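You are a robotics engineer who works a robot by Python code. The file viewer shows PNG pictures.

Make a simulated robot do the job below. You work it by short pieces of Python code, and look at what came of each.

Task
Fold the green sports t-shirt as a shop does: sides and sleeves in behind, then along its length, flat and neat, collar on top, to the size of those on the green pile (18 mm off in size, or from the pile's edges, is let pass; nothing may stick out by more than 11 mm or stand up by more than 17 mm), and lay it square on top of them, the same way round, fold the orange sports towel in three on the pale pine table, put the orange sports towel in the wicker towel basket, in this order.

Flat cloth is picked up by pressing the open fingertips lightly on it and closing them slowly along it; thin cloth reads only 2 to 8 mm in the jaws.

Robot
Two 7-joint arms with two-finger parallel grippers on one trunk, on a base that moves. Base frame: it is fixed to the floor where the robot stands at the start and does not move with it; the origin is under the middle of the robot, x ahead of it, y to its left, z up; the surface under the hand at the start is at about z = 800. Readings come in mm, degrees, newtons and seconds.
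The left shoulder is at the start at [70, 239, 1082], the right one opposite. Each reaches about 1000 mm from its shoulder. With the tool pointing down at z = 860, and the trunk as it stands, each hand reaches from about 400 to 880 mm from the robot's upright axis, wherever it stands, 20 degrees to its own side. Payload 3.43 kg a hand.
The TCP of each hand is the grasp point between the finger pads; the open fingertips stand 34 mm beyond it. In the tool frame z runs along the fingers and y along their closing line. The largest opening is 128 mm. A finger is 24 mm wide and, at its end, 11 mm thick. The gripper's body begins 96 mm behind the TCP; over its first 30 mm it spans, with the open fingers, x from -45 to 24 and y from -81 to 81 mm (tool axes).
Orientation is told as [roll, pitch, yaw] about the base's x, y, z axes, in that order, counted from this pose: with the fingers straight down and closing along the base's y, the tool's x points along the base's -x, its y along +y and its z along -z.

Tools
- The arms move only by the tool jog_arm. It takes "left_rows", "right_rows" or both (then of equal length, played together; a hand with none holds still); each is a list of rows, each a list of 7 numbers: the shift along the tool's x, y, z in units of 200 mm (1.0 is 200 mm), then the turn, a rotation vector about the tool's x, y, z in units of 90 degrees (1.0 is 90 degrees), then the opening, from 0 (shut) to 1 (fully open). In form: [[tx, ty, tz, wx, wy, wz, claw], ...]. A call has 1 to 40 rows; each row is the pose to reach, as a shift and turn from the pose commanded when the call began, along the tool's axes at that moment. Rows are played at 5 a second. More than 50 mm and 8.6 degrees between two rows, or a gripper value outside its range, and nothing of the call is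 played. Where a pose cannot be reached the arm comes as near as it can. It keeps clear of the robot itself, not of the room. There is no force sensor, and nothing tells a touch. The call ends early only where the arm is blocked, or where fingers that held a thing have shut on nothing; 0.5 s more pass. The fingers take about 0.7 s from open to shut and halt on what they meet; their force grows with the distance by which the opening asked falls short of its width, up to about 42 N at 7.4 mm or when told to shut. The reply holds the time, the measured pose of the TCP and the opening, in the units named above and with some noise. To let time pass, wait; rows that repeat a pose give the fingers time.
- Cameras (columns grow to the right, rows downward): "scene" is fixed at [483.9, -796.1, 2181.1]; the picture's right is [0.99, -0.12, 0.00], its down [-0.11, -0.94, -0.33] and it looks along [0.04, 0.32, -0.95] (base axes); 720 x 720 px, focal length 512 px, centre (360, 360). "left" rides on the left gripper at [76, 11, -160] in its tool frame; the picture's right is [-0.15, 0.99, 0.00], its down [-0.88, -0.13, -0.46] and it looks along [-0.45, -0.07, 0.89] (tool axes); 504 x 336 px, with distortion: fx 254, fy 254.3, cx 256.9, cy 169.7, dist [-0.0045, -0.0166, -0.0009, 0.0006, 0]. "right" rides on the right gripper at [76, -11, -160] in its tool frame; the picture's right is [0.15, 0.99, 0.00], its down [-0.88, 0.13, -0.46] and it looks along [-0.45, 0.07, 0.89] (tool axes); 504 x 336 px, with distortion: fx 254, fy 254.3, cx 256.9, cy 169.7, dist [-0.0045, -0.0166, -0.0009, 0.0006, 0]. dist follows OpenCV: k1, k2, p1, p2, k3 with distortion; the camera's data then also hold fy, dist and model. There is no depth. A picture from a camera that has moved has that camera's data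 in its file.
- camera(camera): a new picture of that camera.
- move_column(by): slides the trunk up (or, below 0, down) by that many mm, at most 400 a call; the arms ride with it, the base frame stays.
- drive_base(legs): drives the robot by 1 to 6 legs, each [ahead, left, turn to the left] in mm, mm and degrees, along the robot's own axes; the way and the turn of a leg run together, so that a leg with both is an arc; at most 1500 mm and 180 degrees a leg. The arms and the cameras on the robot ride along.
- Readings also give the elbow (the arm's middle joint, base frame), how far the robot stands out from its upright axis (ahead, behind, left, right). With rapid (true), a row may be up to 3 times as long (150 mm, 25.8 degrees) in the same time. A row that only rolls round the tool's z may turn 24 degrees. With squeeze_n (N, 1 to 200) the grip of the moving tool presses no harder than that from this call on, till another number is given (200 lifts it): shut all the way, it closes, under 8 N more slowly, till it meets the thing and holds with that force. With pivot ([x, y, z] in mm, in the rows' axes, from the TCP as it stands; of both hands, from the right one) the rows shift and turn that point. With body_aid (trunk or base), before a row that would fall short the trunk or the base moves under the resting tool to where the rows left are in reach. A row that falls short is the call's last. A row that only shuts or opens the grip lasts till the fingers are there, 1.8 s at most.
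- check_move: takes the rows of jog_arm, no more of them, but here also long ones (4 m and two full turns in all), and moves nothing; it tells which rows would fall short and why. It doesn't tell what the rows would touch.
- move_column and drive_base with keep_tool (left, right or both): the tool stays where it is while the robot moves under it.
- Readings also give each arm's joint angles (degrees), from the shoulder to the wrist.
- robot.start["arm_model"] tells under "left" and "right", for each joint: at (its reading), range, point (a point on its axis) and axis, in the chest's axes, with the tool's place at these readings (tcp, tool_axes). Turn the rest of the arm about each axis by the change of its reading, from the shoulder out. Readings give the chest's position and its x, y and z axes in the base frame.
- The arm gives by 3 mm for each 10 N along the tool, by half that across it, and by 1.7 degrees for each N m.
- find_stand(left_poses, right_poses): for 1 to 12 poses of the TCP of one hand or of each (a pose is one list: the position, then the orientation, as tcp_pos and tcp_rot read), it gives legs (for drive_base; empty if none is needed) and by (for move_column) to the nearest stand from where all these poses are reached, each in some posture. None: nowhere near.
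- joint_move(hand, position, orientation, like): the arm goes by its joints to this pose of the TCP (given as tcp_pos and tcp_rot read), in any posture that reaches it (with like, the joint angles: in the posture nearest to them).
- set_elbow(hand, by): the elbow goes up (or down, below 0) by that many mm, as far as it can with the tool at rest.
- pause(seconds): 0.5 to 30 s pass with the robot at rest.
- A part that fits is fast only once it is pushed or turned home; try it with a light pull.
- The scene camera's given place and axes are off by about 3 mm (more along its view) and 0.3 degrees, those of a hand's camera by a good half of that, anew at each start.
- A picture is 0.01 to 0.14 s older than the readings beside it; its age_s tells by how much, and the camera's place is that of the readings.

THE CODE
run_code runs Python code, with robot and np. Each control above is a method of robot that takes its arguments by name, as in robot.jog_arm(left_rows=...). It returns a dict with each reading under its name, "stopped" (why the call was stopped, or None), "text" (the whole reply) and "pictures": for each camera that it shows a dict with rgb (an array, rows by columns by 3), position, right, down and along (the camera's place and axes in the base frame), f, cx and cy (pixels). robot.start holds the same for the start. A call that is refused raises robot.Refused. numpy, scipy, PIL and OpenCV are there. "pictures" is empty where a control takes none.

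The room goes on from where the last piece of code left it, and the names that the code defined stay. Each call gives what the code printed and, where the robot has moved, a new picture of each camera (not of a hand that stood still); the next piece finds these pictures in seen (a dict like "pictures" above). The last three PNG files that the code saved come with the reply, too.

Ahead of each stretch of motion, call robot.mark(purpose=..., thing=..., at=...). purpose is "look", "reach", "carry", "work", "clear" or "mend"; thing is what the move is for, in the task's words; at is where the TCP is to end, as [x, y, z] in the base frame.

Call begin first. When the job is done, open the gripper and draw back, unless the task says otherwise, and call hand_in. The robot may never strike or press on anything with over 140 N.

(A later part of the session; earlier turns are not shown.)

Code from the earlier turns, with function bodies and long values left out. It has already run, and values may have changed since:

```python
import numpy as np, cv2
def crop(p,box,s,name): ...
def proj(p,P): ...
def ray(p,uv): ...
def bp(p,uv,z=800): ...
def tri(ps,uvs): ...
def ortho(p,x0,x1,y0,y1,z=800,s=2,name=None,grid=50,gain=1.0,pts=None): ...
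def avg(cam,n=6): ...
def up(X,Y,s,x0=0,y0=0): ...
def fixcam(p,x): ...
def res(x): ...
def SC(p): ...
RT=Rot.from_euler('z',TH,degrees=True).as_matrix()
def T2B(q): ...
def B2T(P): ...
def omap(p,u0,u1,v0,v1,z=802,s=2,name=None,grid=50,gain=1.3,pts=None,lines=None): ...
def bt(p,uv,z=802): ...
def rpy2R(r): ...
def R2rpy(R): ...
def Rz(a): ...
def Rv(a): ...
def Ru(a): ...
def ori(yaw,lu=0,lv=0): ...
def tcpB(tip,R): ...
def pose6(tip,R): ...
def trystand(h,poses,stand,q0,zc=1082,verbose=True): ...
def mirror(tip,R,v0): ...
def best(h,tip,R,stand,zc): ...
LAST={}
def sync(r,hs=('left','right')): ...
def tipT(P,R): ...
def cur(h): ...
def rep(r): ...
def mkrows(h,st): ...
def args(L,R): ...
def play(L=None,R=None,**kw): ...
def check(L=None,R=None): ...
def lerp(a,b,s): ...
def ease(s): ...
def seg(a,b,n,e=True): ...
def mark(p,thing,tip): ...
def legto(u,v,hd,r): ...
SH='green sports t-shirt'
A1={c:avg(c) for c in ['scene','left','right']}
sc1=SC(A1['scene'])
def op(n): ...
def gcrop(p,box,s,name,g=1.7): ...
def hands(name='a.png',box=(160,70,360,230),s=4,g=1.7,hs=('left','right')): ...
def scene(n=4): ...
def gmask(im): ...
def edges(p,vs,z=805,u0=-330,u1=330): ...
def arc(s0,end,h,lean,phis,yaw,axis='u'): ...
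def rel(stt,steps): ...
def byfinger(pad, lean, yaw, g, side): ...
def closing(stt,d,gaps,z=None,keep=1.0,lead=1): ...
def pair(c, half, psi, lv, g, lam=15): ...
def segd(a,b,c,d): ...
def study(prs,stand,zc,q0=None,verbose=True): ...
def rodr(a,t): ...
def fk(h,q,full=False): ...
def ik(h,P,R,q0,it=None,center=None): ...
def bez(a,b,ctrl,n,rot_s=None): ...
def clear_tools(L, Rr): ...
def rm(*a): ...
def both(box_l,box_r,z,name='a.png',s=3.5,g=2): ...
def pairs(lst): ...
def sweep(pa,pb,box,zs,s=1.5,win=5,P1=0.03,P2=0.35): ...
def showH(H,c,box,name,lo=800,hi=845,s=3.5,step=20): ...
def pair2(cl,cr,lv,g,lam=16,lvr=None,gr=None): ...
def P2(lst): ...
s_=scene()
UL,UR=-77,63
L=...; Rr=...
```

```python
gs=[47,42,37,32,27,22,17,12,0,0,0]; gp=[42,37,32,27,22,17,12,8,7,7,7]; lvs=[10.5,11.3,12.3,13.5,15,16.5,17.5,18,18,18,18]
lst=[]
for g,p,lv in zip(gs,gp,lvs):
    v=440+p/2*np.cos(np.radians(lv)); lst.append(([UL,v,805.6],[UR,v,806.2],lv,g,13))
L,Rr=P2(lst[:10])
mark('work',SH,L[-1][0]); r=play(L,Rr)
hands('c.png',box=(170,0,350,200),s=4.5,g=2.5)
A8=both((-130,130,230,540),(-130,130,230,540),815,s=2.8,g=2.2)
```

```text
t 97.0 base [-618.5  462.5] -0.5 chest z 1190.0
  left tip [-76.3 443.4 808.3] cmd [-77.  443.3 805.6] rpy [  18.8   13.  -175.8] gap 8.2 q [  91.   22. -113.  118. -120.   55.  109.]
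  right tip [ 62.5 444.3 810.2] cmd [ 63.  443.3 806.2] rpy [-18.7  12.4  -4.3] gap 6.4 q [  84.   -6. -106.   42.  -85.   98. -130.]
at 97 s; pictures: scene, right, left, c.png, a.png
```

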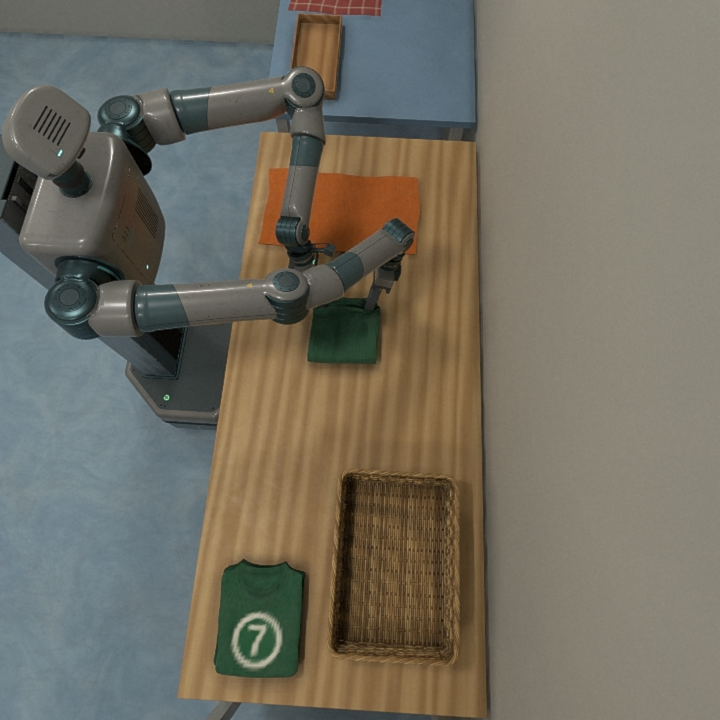

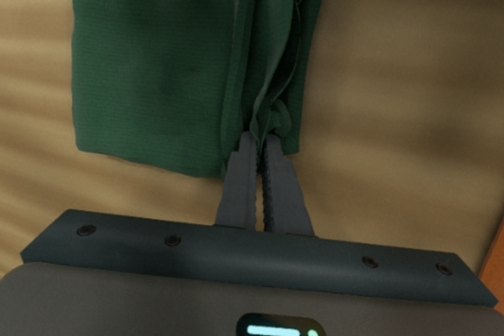

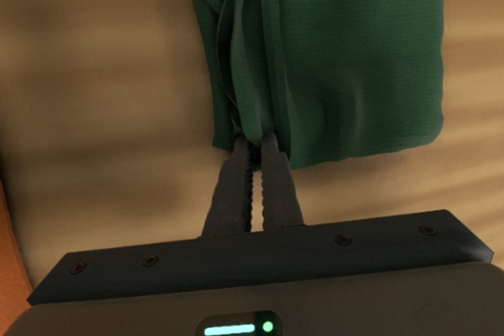

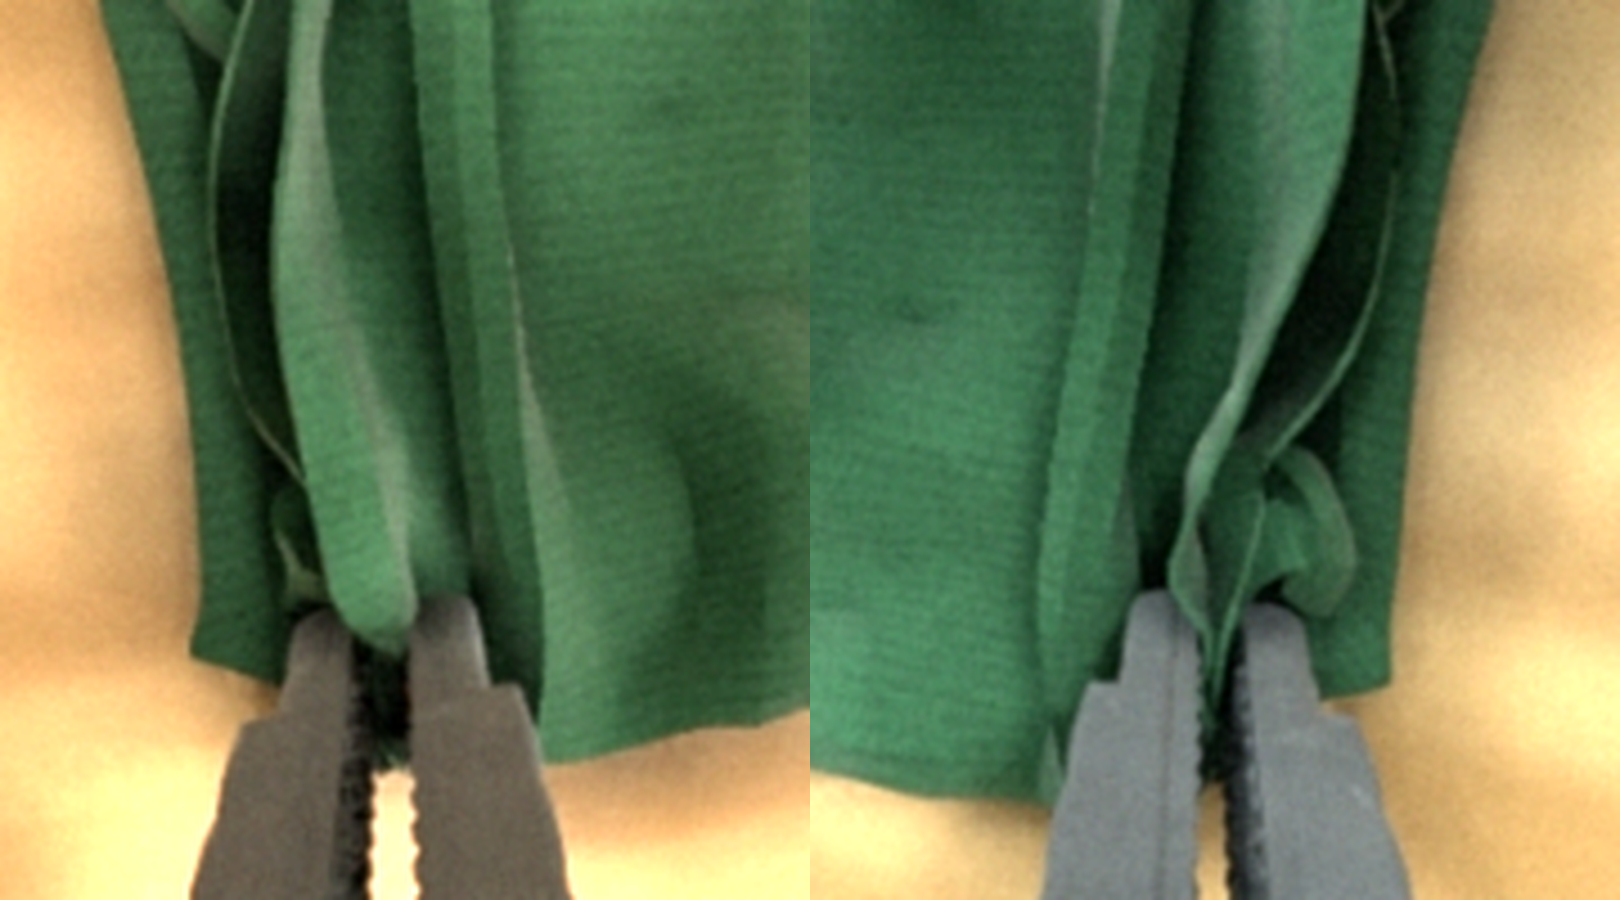

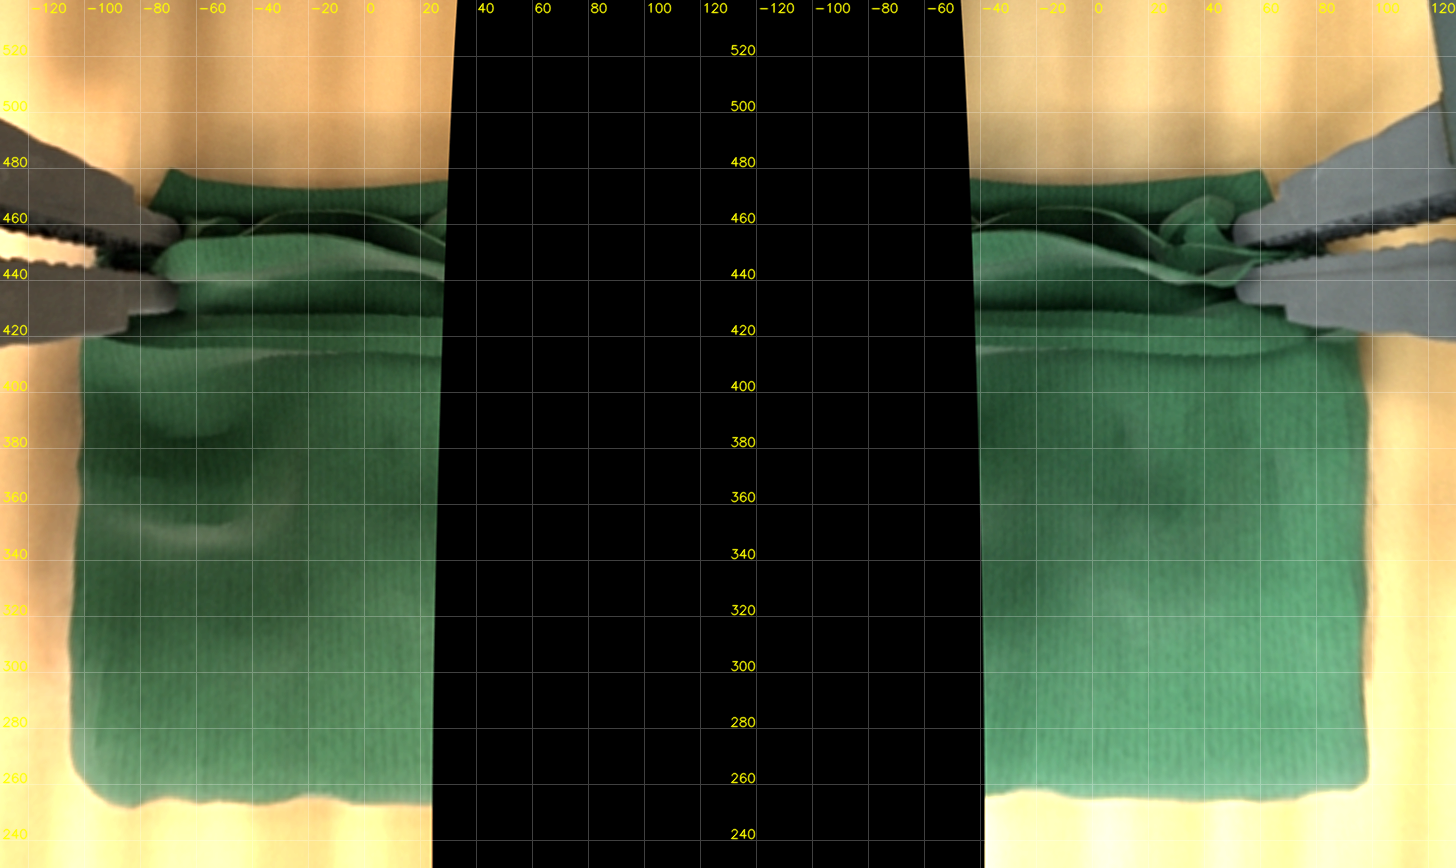

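```python
L,Rr=P2([([UL,v,z],[UR,v,z],lv,0,13) for v,z,lv in [(443,813,18),(443,824,18),(442,838,17),(440,854,16),(437,868,15)]])
mark('carry',SH,[-154,-300,870]); r=play(L,Rr)
hands('c.png',box=(150,0,370,200),s=3.7,g=2.5)
```

```text
t 98.6 base [-618.5  462.5] -0.5 chest z 1185.1
  left tip [-76.5 437.2 868.8] cmd [-77. 437. 868.] rpy [  15.5   12.5 -176.5] gap 8.1 q [  99.   20. -111.  119. -109.   58.  107.]
  right tip [ 62.6 436.6 868.3] cmd [ 63. 437. 868.] rpy [-15.4  12.7  -3.6] gap 5.3 q [  90.   -1. -102.   50.  -82.  100. -127.]
at 100 s; pictures: scene, right, left, c.png
```

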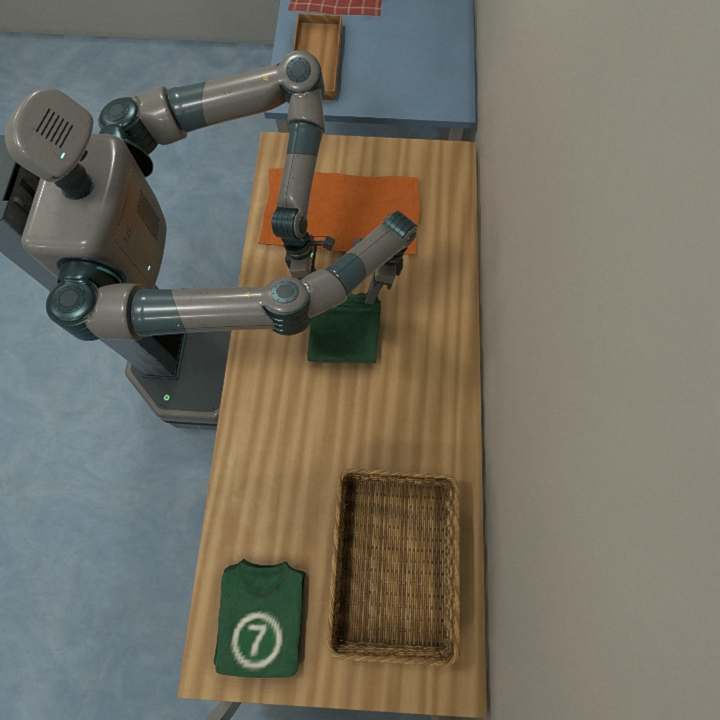

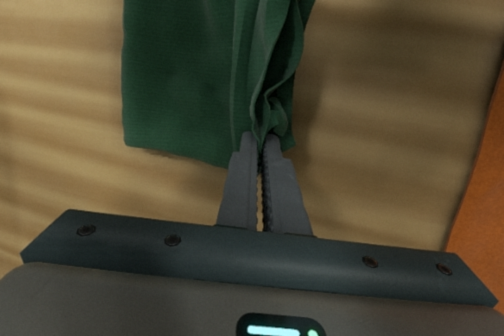

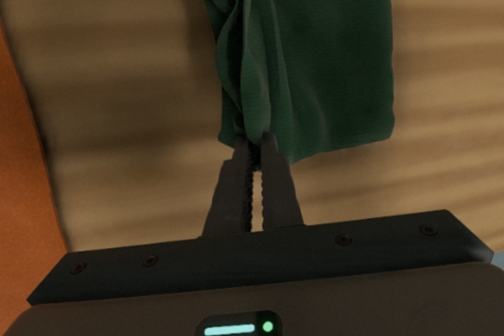

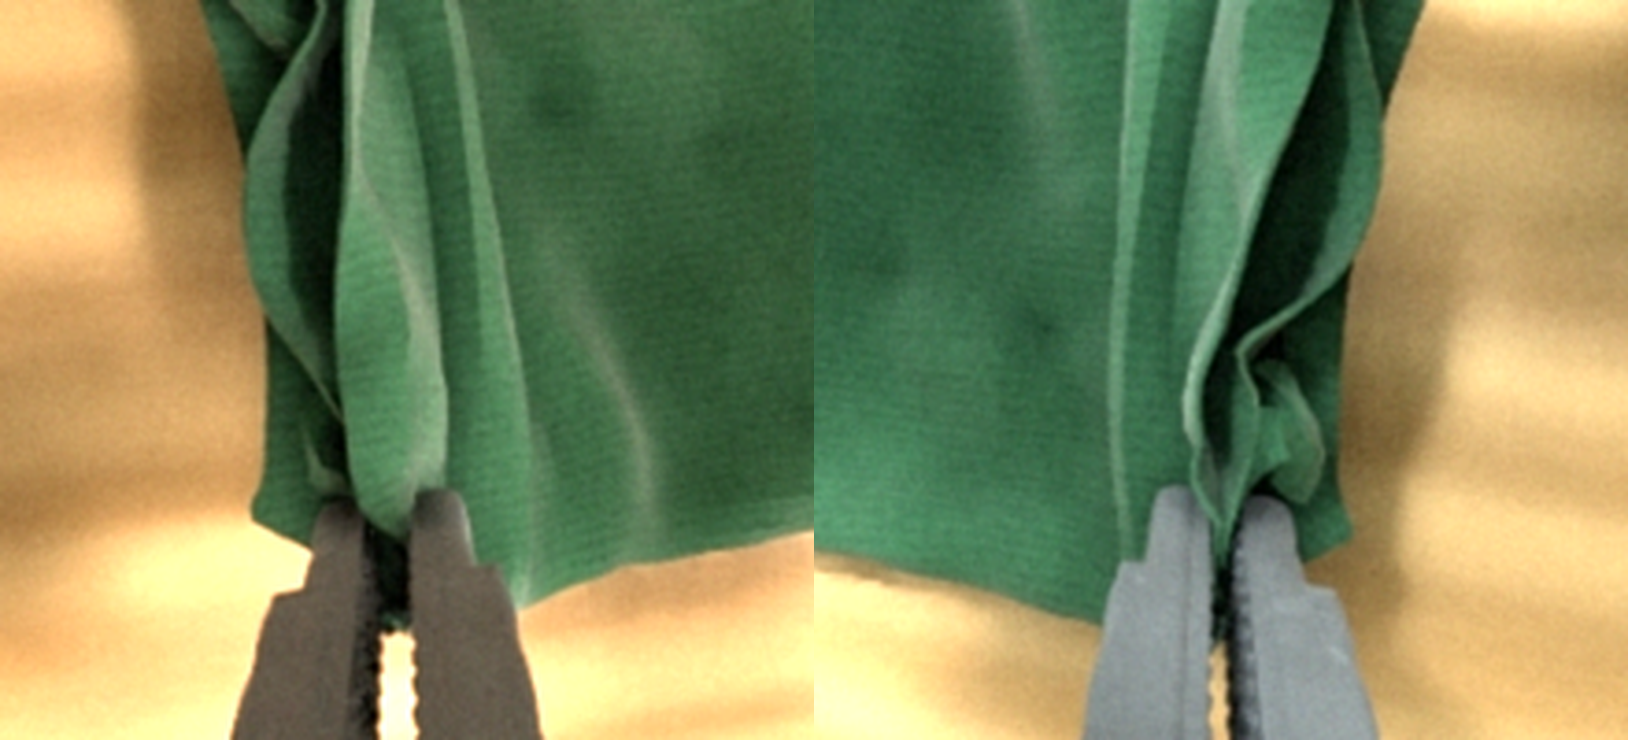

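```python
q0={'left':LAST['left_joint angles'],'right':LAST['right_joint angles']}
turn=[pair([-7,400,980],70,0,8,0,13),pair([-20,380,1060],70,0,0,0,13)]+[pair([-20-60*k/6,380-20*k/6,1065],70,-30*k,0,0,13) for k in range(1,7)]
qq=study(turn,(-618,462,0),1190,q0)
lay=[pair([-154,-505,1045],70,-178.2,0,0,13),pair([-155,-420,980],70,-178.2,-20,0,13),pair([-156,-320,862],70,-178.2,-45,0,13),pair([-156,-290,875],70,-178.2,-45,0,13),pair([-156,-240,862],70,-178.2,0,0,13)]
for st,zc in [((-690,-330,0),1190),((-690,-300,0),1190),((-690,-310,0),1280),((-700,-280,-10),1250)]:
    study(lay,st,zc,qq)
```

```text
(-618, 462, 0) 1190
 l e0 m33 [ 106   13 -101  111  -92   72  100] r e0 m17 [ 101    6 -106   56  -68   98 -131] cl79
 l e0 m29 [ 117    6 -100  104  -78   79   96] r e0 m18 [ 109   13 -108   62  -58   97 -134] cl74
 l e0 m35 [ 117   14 -100  109  -78   73   64] r e0 m24 [ 111   23 -107   74  -57   91 -102] cl109
 l e0 m37 [114  20 -99 107 -74  72  26] r e0 m31 [ 112   34 -103   90  -60   84  -67] cl109
 l e0 m37 [108  20 -93  98 -70  78 -13] r e0 m36 [ 113   43 -101  106  -66   79  -29] cl109
 l e0 m29 [104  15 -90  85 -67  86 -50] r e0 m24 [ 115   46 -100  120  -73   76   13] cl109
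 l e0 m25 [107   6 -97  70 -59  90 -87] r e0 m15 [ 118   41 -100  129  -78   77   57] cl109
 l e0 m17 [ 106   -4  -97   58  -61   98 -118] r e0 m14 [ 122   32 -102  130  -78   79   96] cl109
(-690, -330, 0) 1190
 l e0 m8 [ 106  -15 -102   44  -57   97 -120] r e0 m8 [ 119   44 -102  136  -82   81   88] cl109
 l e0 m35 [  99   12  -99   78  -59   73 -119] r e0 m17 [ 117   13 -111  127  -84   86  104] cl109
 l e0 m28 [  74   33  -86   86  -61   60 -144] r e0 m6 [  97  -17 -120   97  -85  104  104] cl104
 l e0 m26 [  75   36  -86   87  -59   62 -146] r e0 m3 [  98  -20 -118   93  -84  106  102] cl97
 l e0 m32 [  92   22 -104   84  -75   83 -118] r e0 m26 [  94    3 -105  116 -105   80  114] cl109
(-690, -300, 0) 1190
 l e0 m2 [ 104  -21 -101   34  -58  100 -123] r e0 m8 [ 119   49 -102  136  -83   82   84] cl102
 l e0 m31 [ 100    8 -101   75  -57   71 -120] r e0 m14 [ 116   18 -112  130  -86   87  103] cl109
 l e0 m30 [  75   30  -87   85  -61   58 -142] r e0 m9 [  99  -14 -121  102  -86  102  105] cl109
 l e0 m28 [  75   34  -87   87  -60   60 -144] r e0 m6 [  99  -17 -119   98  -84  104  104] cl105
 l e0 m32 [  92   18 -104   82  -74   83 -117] r e0 m25 [  94    7 -105  119 -106   80  114] cl109
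(-690, -310, 0) 1280
 l e0 m6 [  96  -17 -100   43  -65   93 -119] r e0 m5 [ 105   47 -103  139  -98   81   90] cl109
 l e0 m32 [  90    9  -98   75  -67   69 -120] r e0 m15 [ 104   15 -114  129  -98   89  109] cl109
 l e0 m22 [  65   29  -85   79  -65   58 -150] r e0 m8 [  85  -15 -123   94  -96  105  105] cl101
 l e0 m21 [  66   32  -84   81  -64   59 -151] r e0 m5 [  85  -18 -122   90  -95  106  103] cl95
 l e0 m35 [  82   18 -103   78  -82   80 -119] r e0 m27 [  86    4 -112  114 -116   77  115] cl109
(-700, -280, -10) 1250
 l e0 m16 [ 100   -7 -103   50  -61   91 -113] r e0 m14 [ 108   39 -102  130  -92   78   79] cl109
 l e0 m42 [  92   19  -98   82  -68   69 -113] r e0 m21 [ 107   10 -112  123  -96   86   97] cl109
 l e0 m29 [  68   40  -87   88  -64   52 -143] r e0 m4 [  87  -19 -120   92  -99  107   97] cl109
 l e0 m27 [  69   44  -87   90  -62   53 -145] r e0 m1 [  87  -22 -118   89  -98  109   95] cl109
 l e0 m35 [  85   29 -103   87  -81   80 -112] r e0 m22 [  89   -1 -110  111 -111   74  106] cl109
at 100 s; pictures: none, as the robot has not moved
```

```python
lift=[(-7,432,886,14),(-7,424,908,12),(-8,413,933,10),(-10,399,959,8),(-13,384,985,6),(-17,369,1009,4),(-22,356,1031,2.5),(-28,346,1049,1),(-34,340,1061,0),(-38,337,1067,0)]
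L,Rr=pairs([([u,v,z],70,0,lv,0,13) for u,v,z,lv in lift]); check(L,Rr)
r=play(L,Rr)
hands('c.png',box=(150,0,370,200),s=3.7,g=2.5); crop(scene(),(250,230,430,400),6,'b.png')
```

```text
every row is in reach
t 103.3 base [-618.5  462.5] -0.5 chest z 1185.0
  left tip [-107.9  337.5 1067.3] cmd [-108.  337. 1067.] rpy [ -0.1  13.2 179.8] gap 7.9 q [119.   0. -98. 101. -76.  80.  99.]
  right tip [  31.4  337.2 1067. ] cmd [  32.  337. 1067.] rpy [-0.3 12.9 -0.2] gap 5.2 q [ 106.   22.  -94.   73.  -67.  104. -127.]
at 104 s; pictures: scene, right, left, c.png, b.png
```

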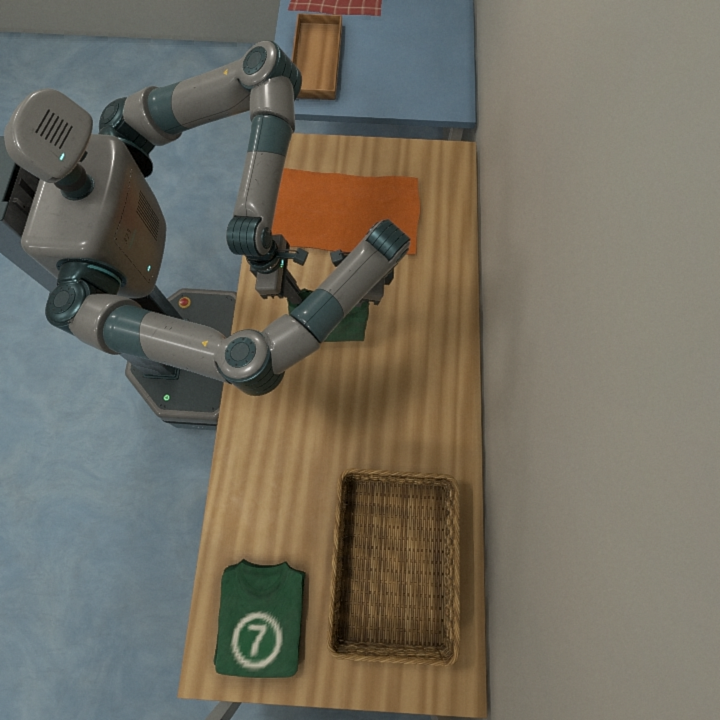

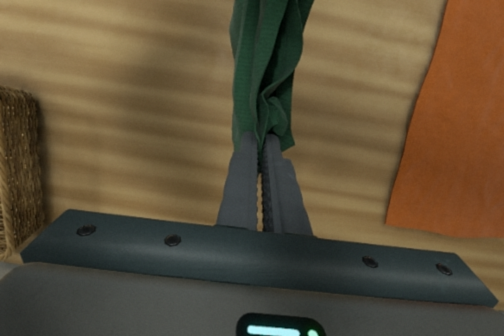

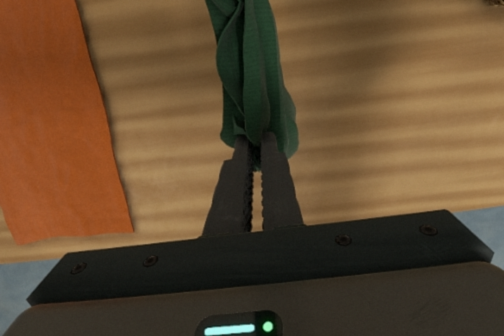

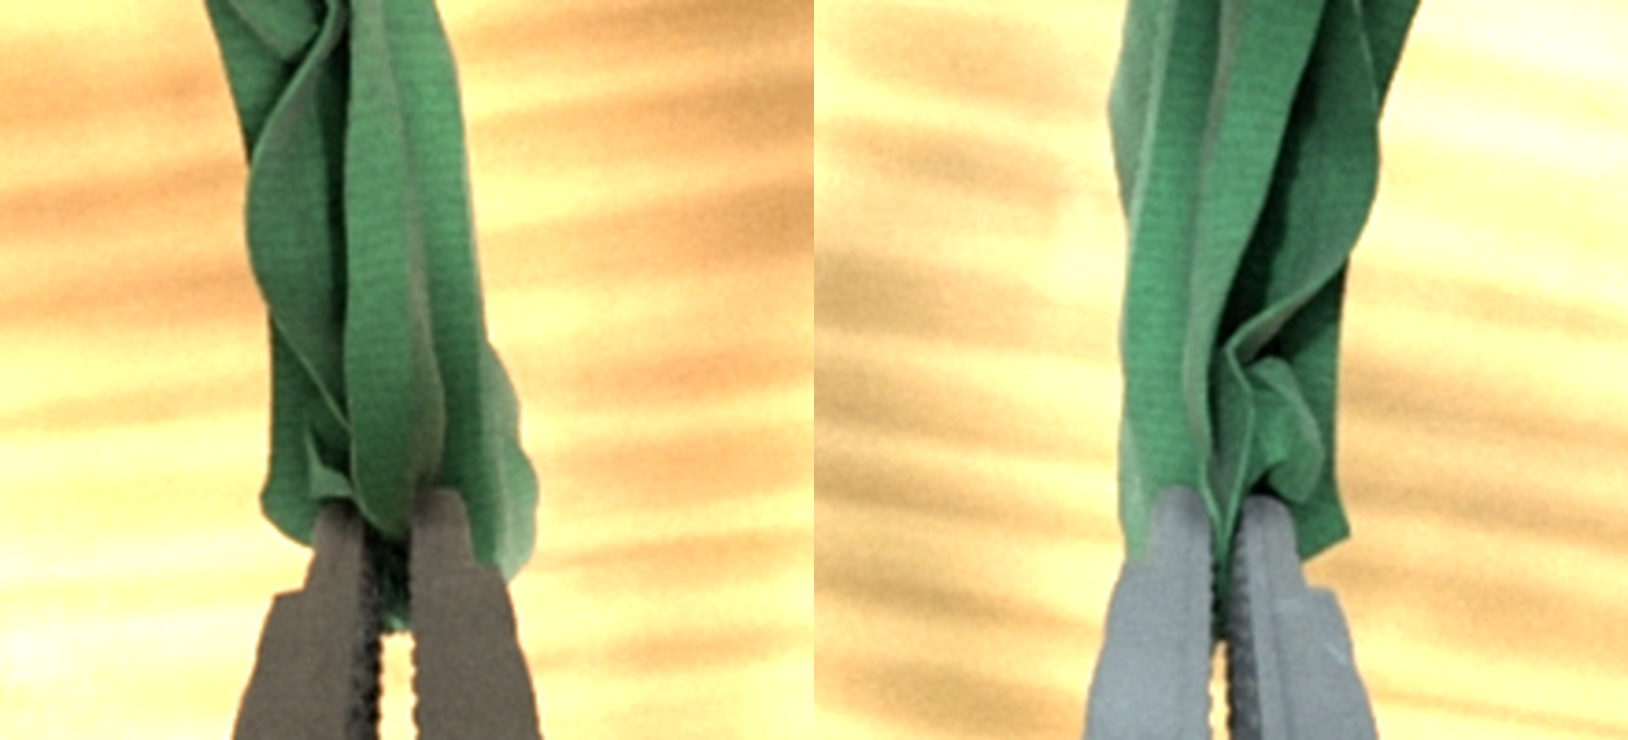

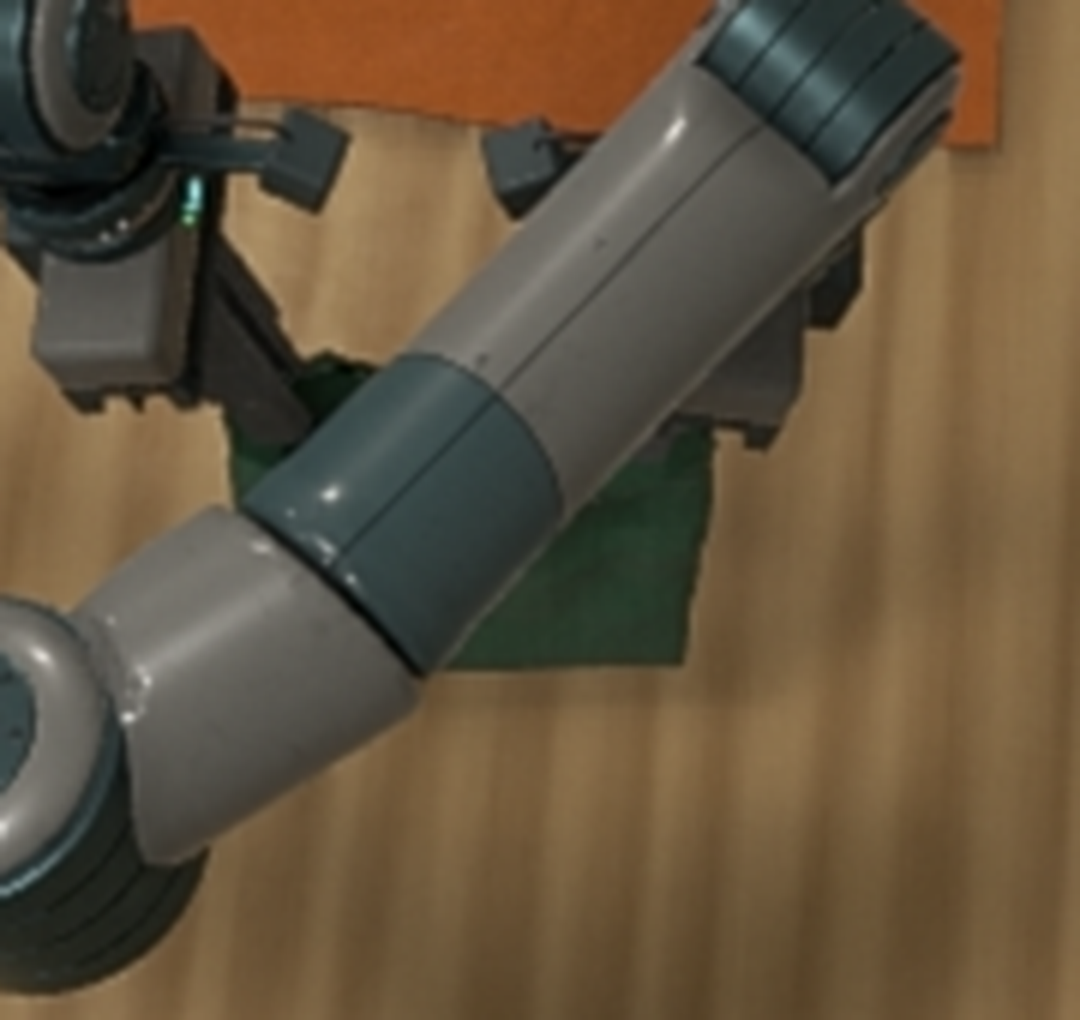

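```python
n=27
L,Rr=pairs([([-38-40*s,337-17*s,1067],70,-178.2*s,0,0,13) for s in [ease((i+1)/n) for i in range(n)]]); check(L,Rr)
r=play(L,Rr)
hands('c.png',box=(150,0,370,200),s=3.7,g=2.2); crop(scene(),(230,230,410,400),6,'b.png')
```

```text
every row is in reach
t 109.7 base [-618.5  462.5] -0.5 chest z 1185.1
  left tip [  -7.9  322.5 1067.5] cmd [  -8.   322.2 1067. ] rpy [ 0.2 12.8  1.9] gap 6.9 q [ 102.   -9.  -86.   52.  -70.  104. -113.]
  right tip [-147.8  317.6 1067. ] cmd [-148.   317.8 1067. ] rpy [   0.    13.1 -178.2] gap 4.9 q [ 131.   37. -111.  133.  -76.   72.   88.]
at 111 s; pictures: scene, right, left, c.png, b.png
```

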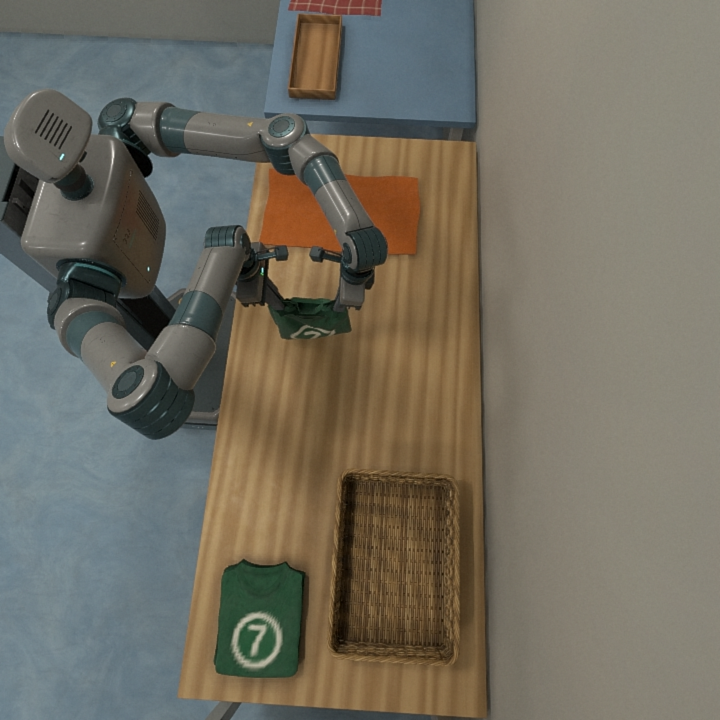

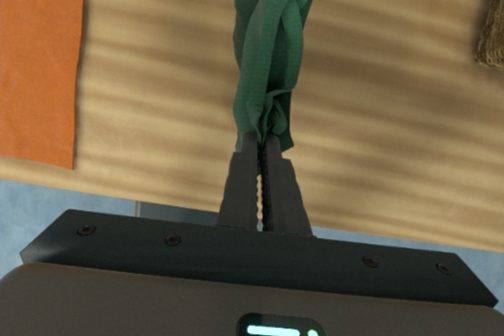

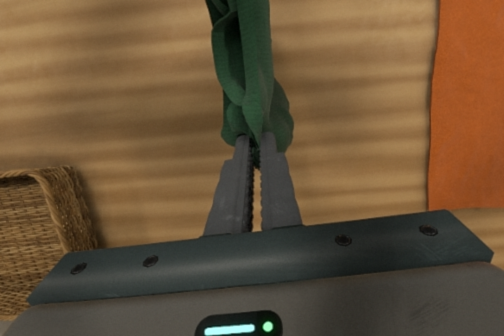

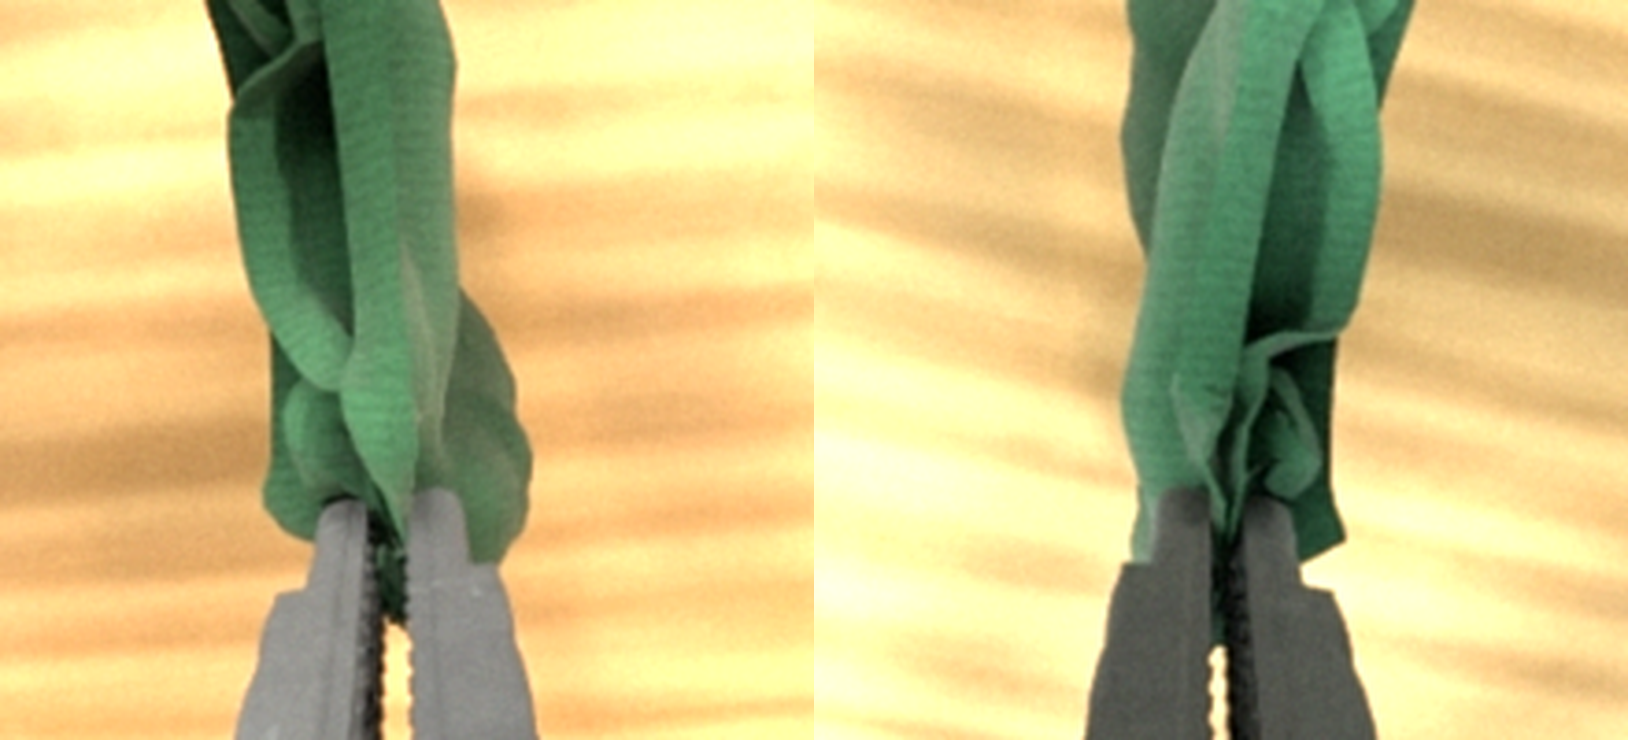

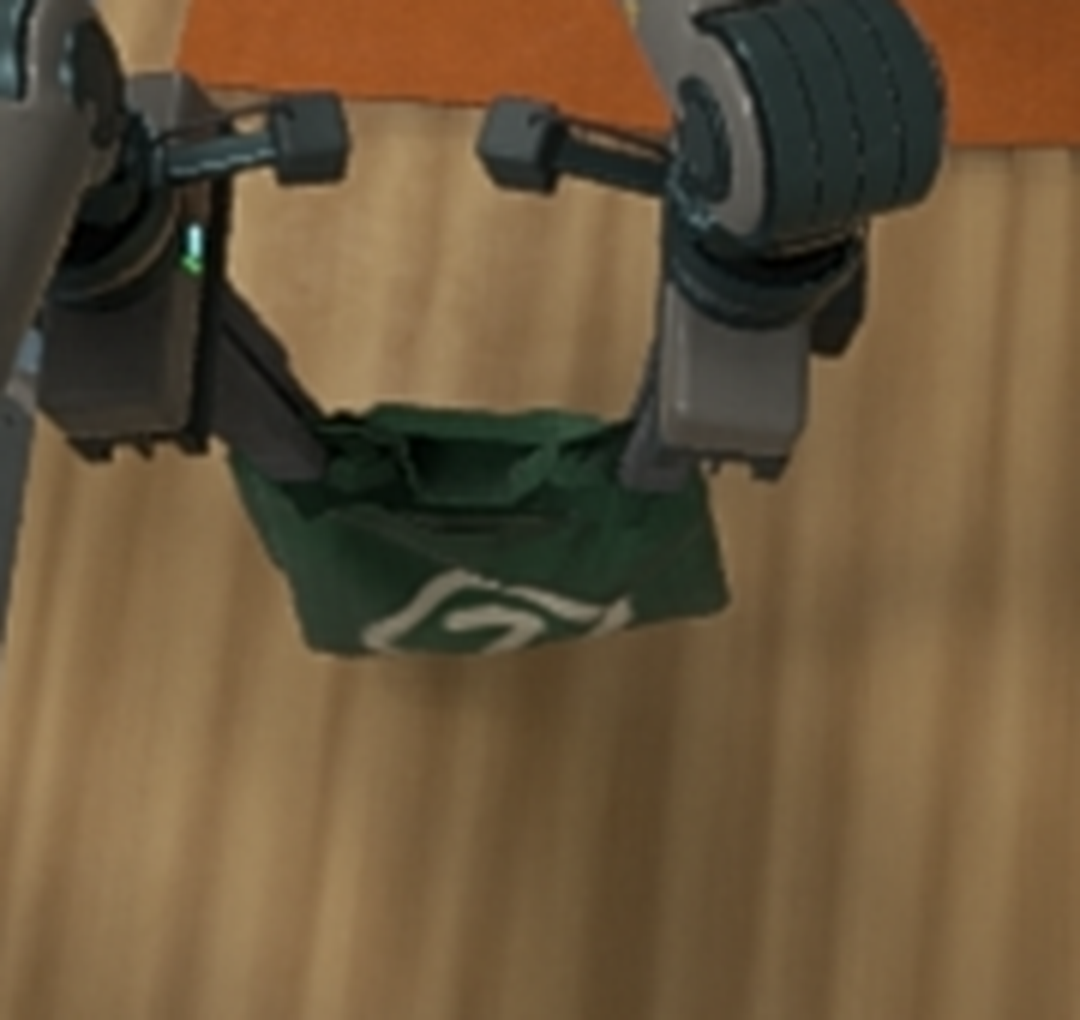

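```python
omap(A1['right'],-450,400,-1200,-400,z=800,s=1,name='a.png',grid=100,gain=2);
def onplane(p,uv,v):
    d=ray(p,uv)[0]@RT; c=B2T(p['position']); return c+d*(v-c[1])/d[1]
print(onplane(sc1,up(728,607,6,230,230),320),onplane(sc1,up(310,652,6,230,230),310))
print(LAST['stands out'],B2T(LAST['right_elbow']))
```

```text
[ 22.1 320.  923.1] [-169.8  310.   865.6]
[720.0, 300.0, 310.0, 550.0] [-264.9   -6.5 1415. ]
at 111 s; pictures: a.png
```

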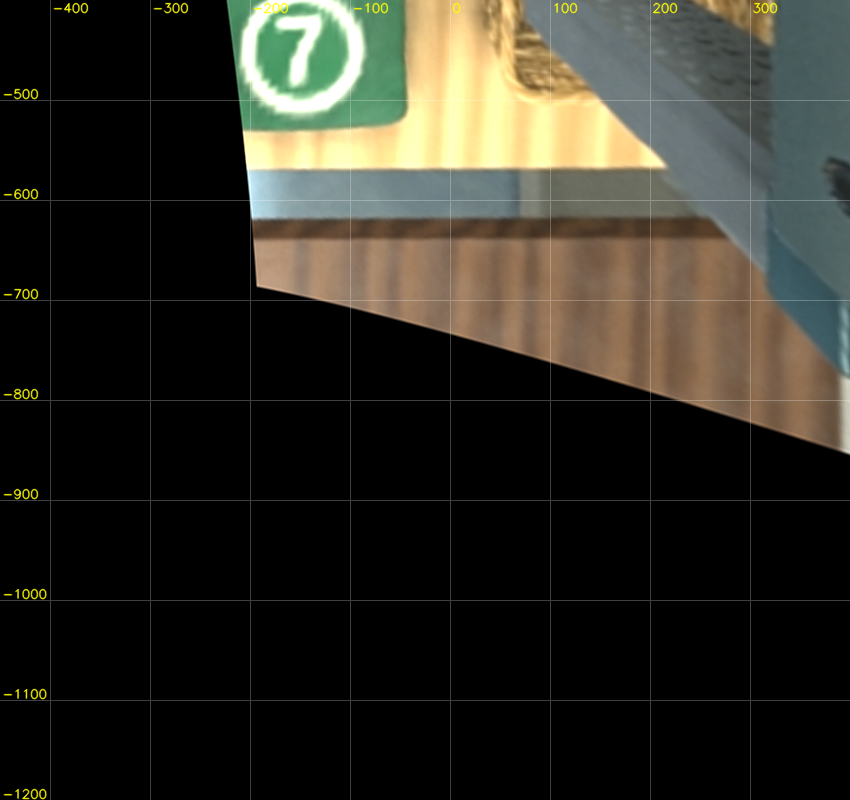

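```python
r=robot.drive_base(legs=[legto(-696,-318,-0.5,LAST)]); sync(r); rep(r)
hands('c.png',box=(150,0,370,200),s=3.7,g=2.2); crop(scene(2),(160,520,380,720),5,'b.png')
```

```text
t 115.1 base [-684. -312.] -0.1 chest z 1185.2
  left tip [ -76.9 -448.  1067.6] cmd [ -76.9 -448.  1067.6] rpy [ 0.1 12.8  2.2] gap 6.9 q [ 102.   -9.  -86.   52.  -70.  104. -113.]
  right tip [-217.3 -453.1 1067.3] cmd [-217.3 -453.1 1067.3] rpy [   0.    13.1 -177.8] gap 4.9 q [ 131.   37. -111.  134.  -76.   72.   88.]
at 117 s; pictures: scene, right, left, c.png, b.png
```

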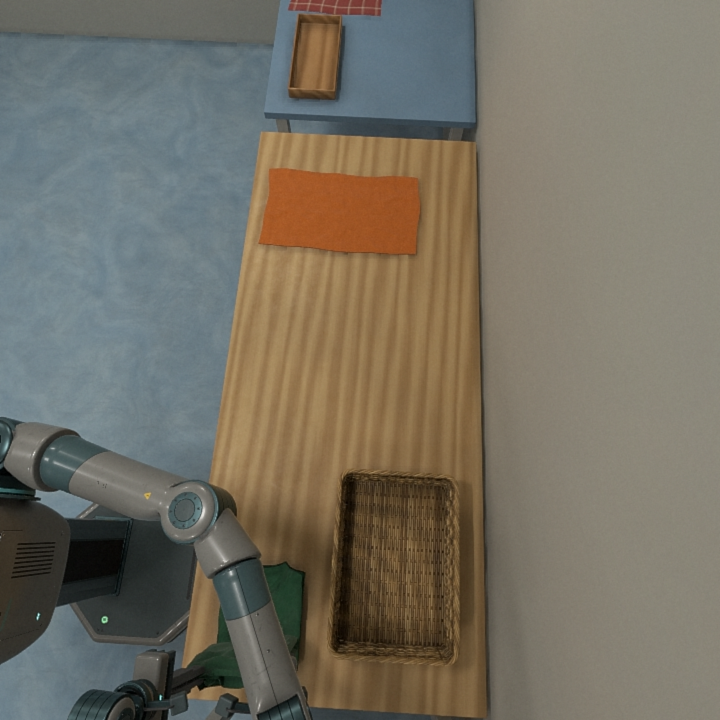

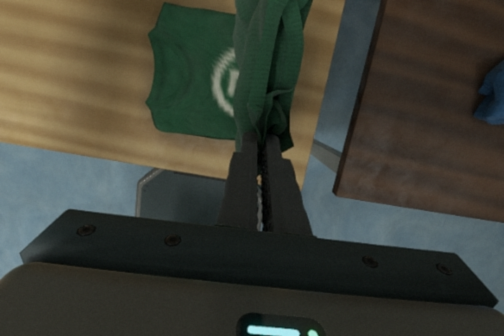

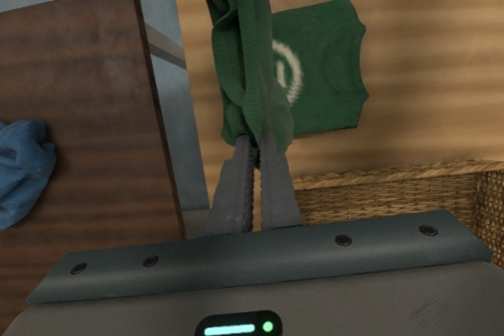

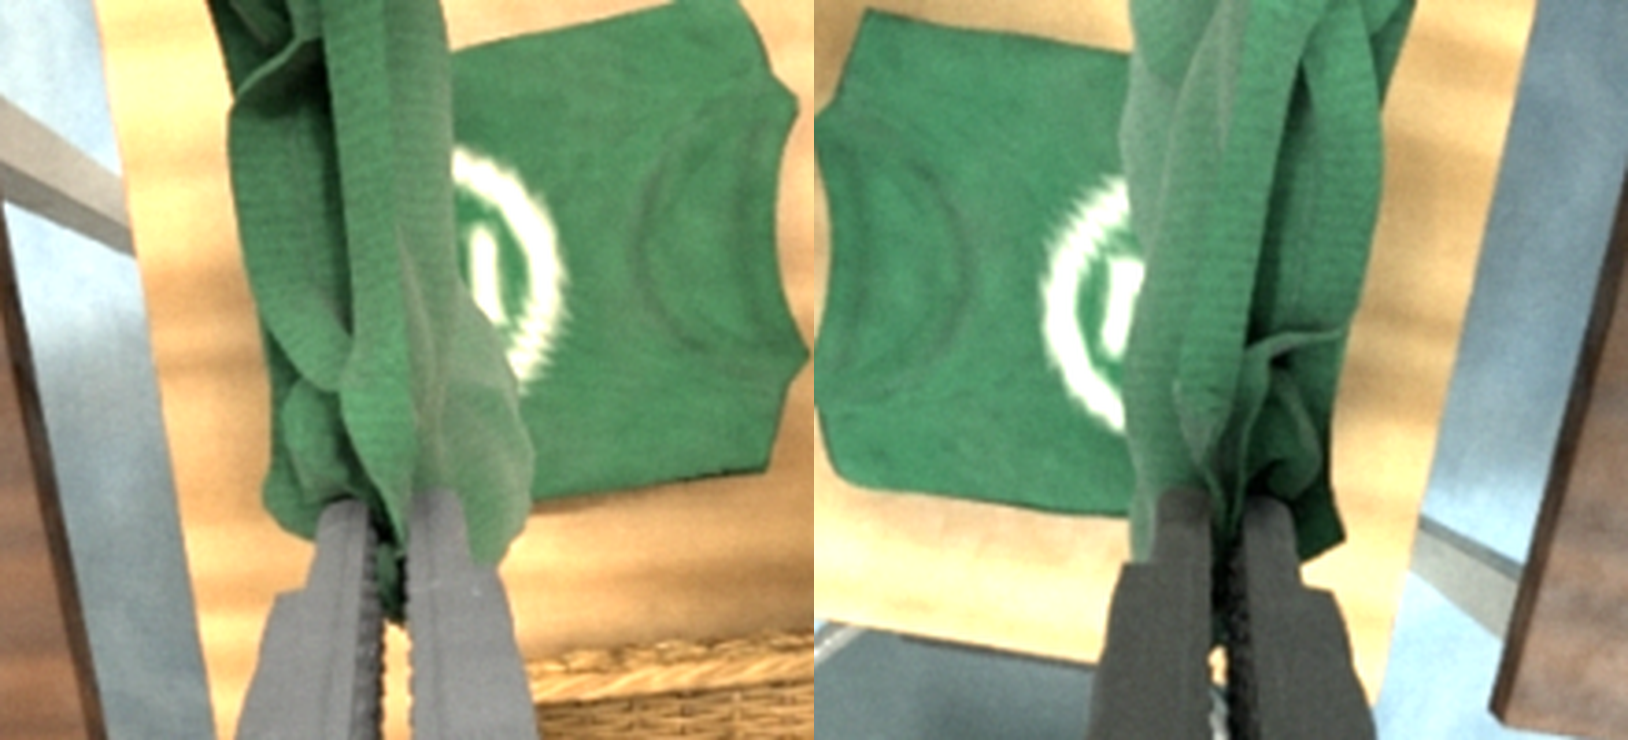

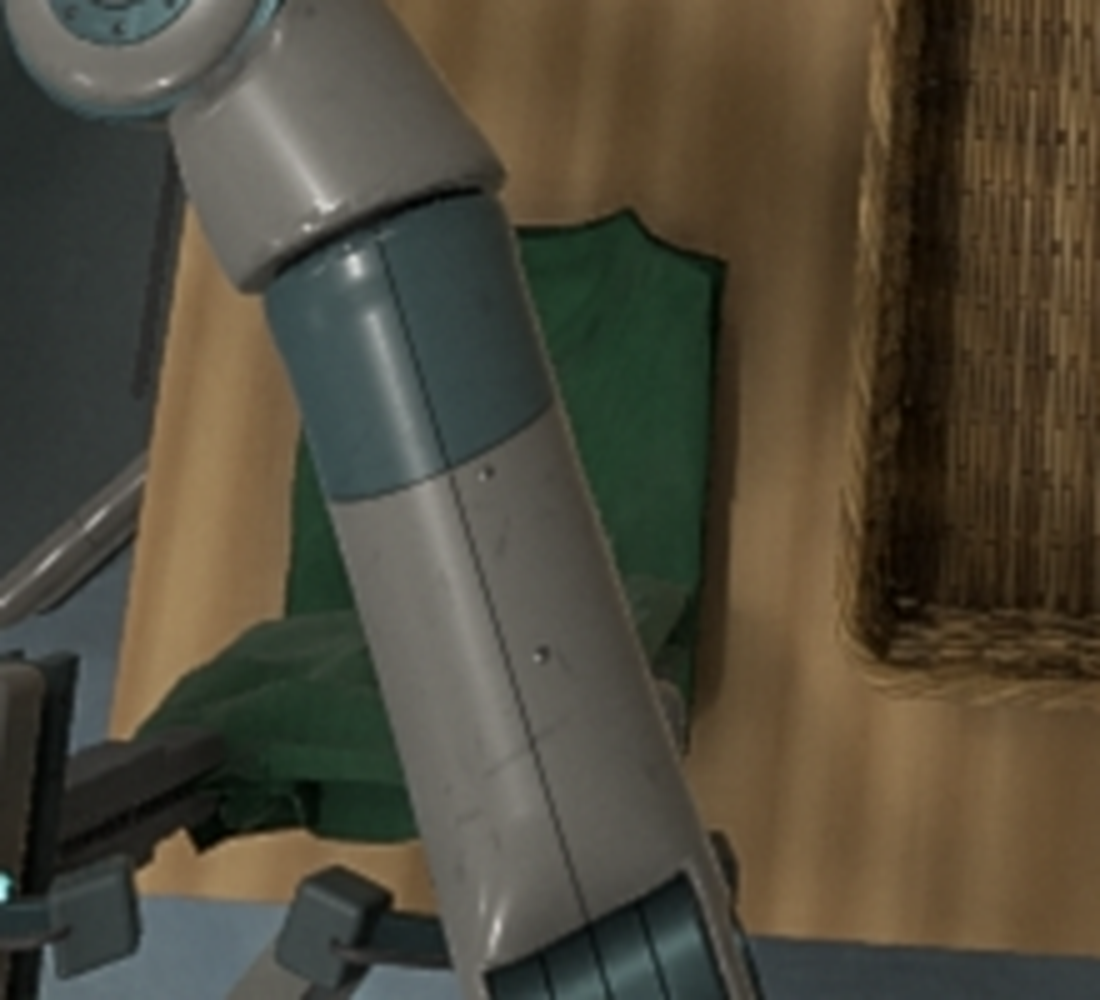

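```python
A9=both((-290,-20,-560,-230),(-290,-20,-560,-230),832,s=2.8,g=1.8)
s_=scene(); omap(s_,-330,-20,-600,-230,z=865,s=2.6,name='b.png',grid=20,gain=1.9);
for h in A9: print(h,B2T(A9[h]['position']))
```

```text
left [-108.4 -439.9 1275.3]
right [-188.2 -442.  1272.8]
at 123 s; pictures: a.png, b.png
```

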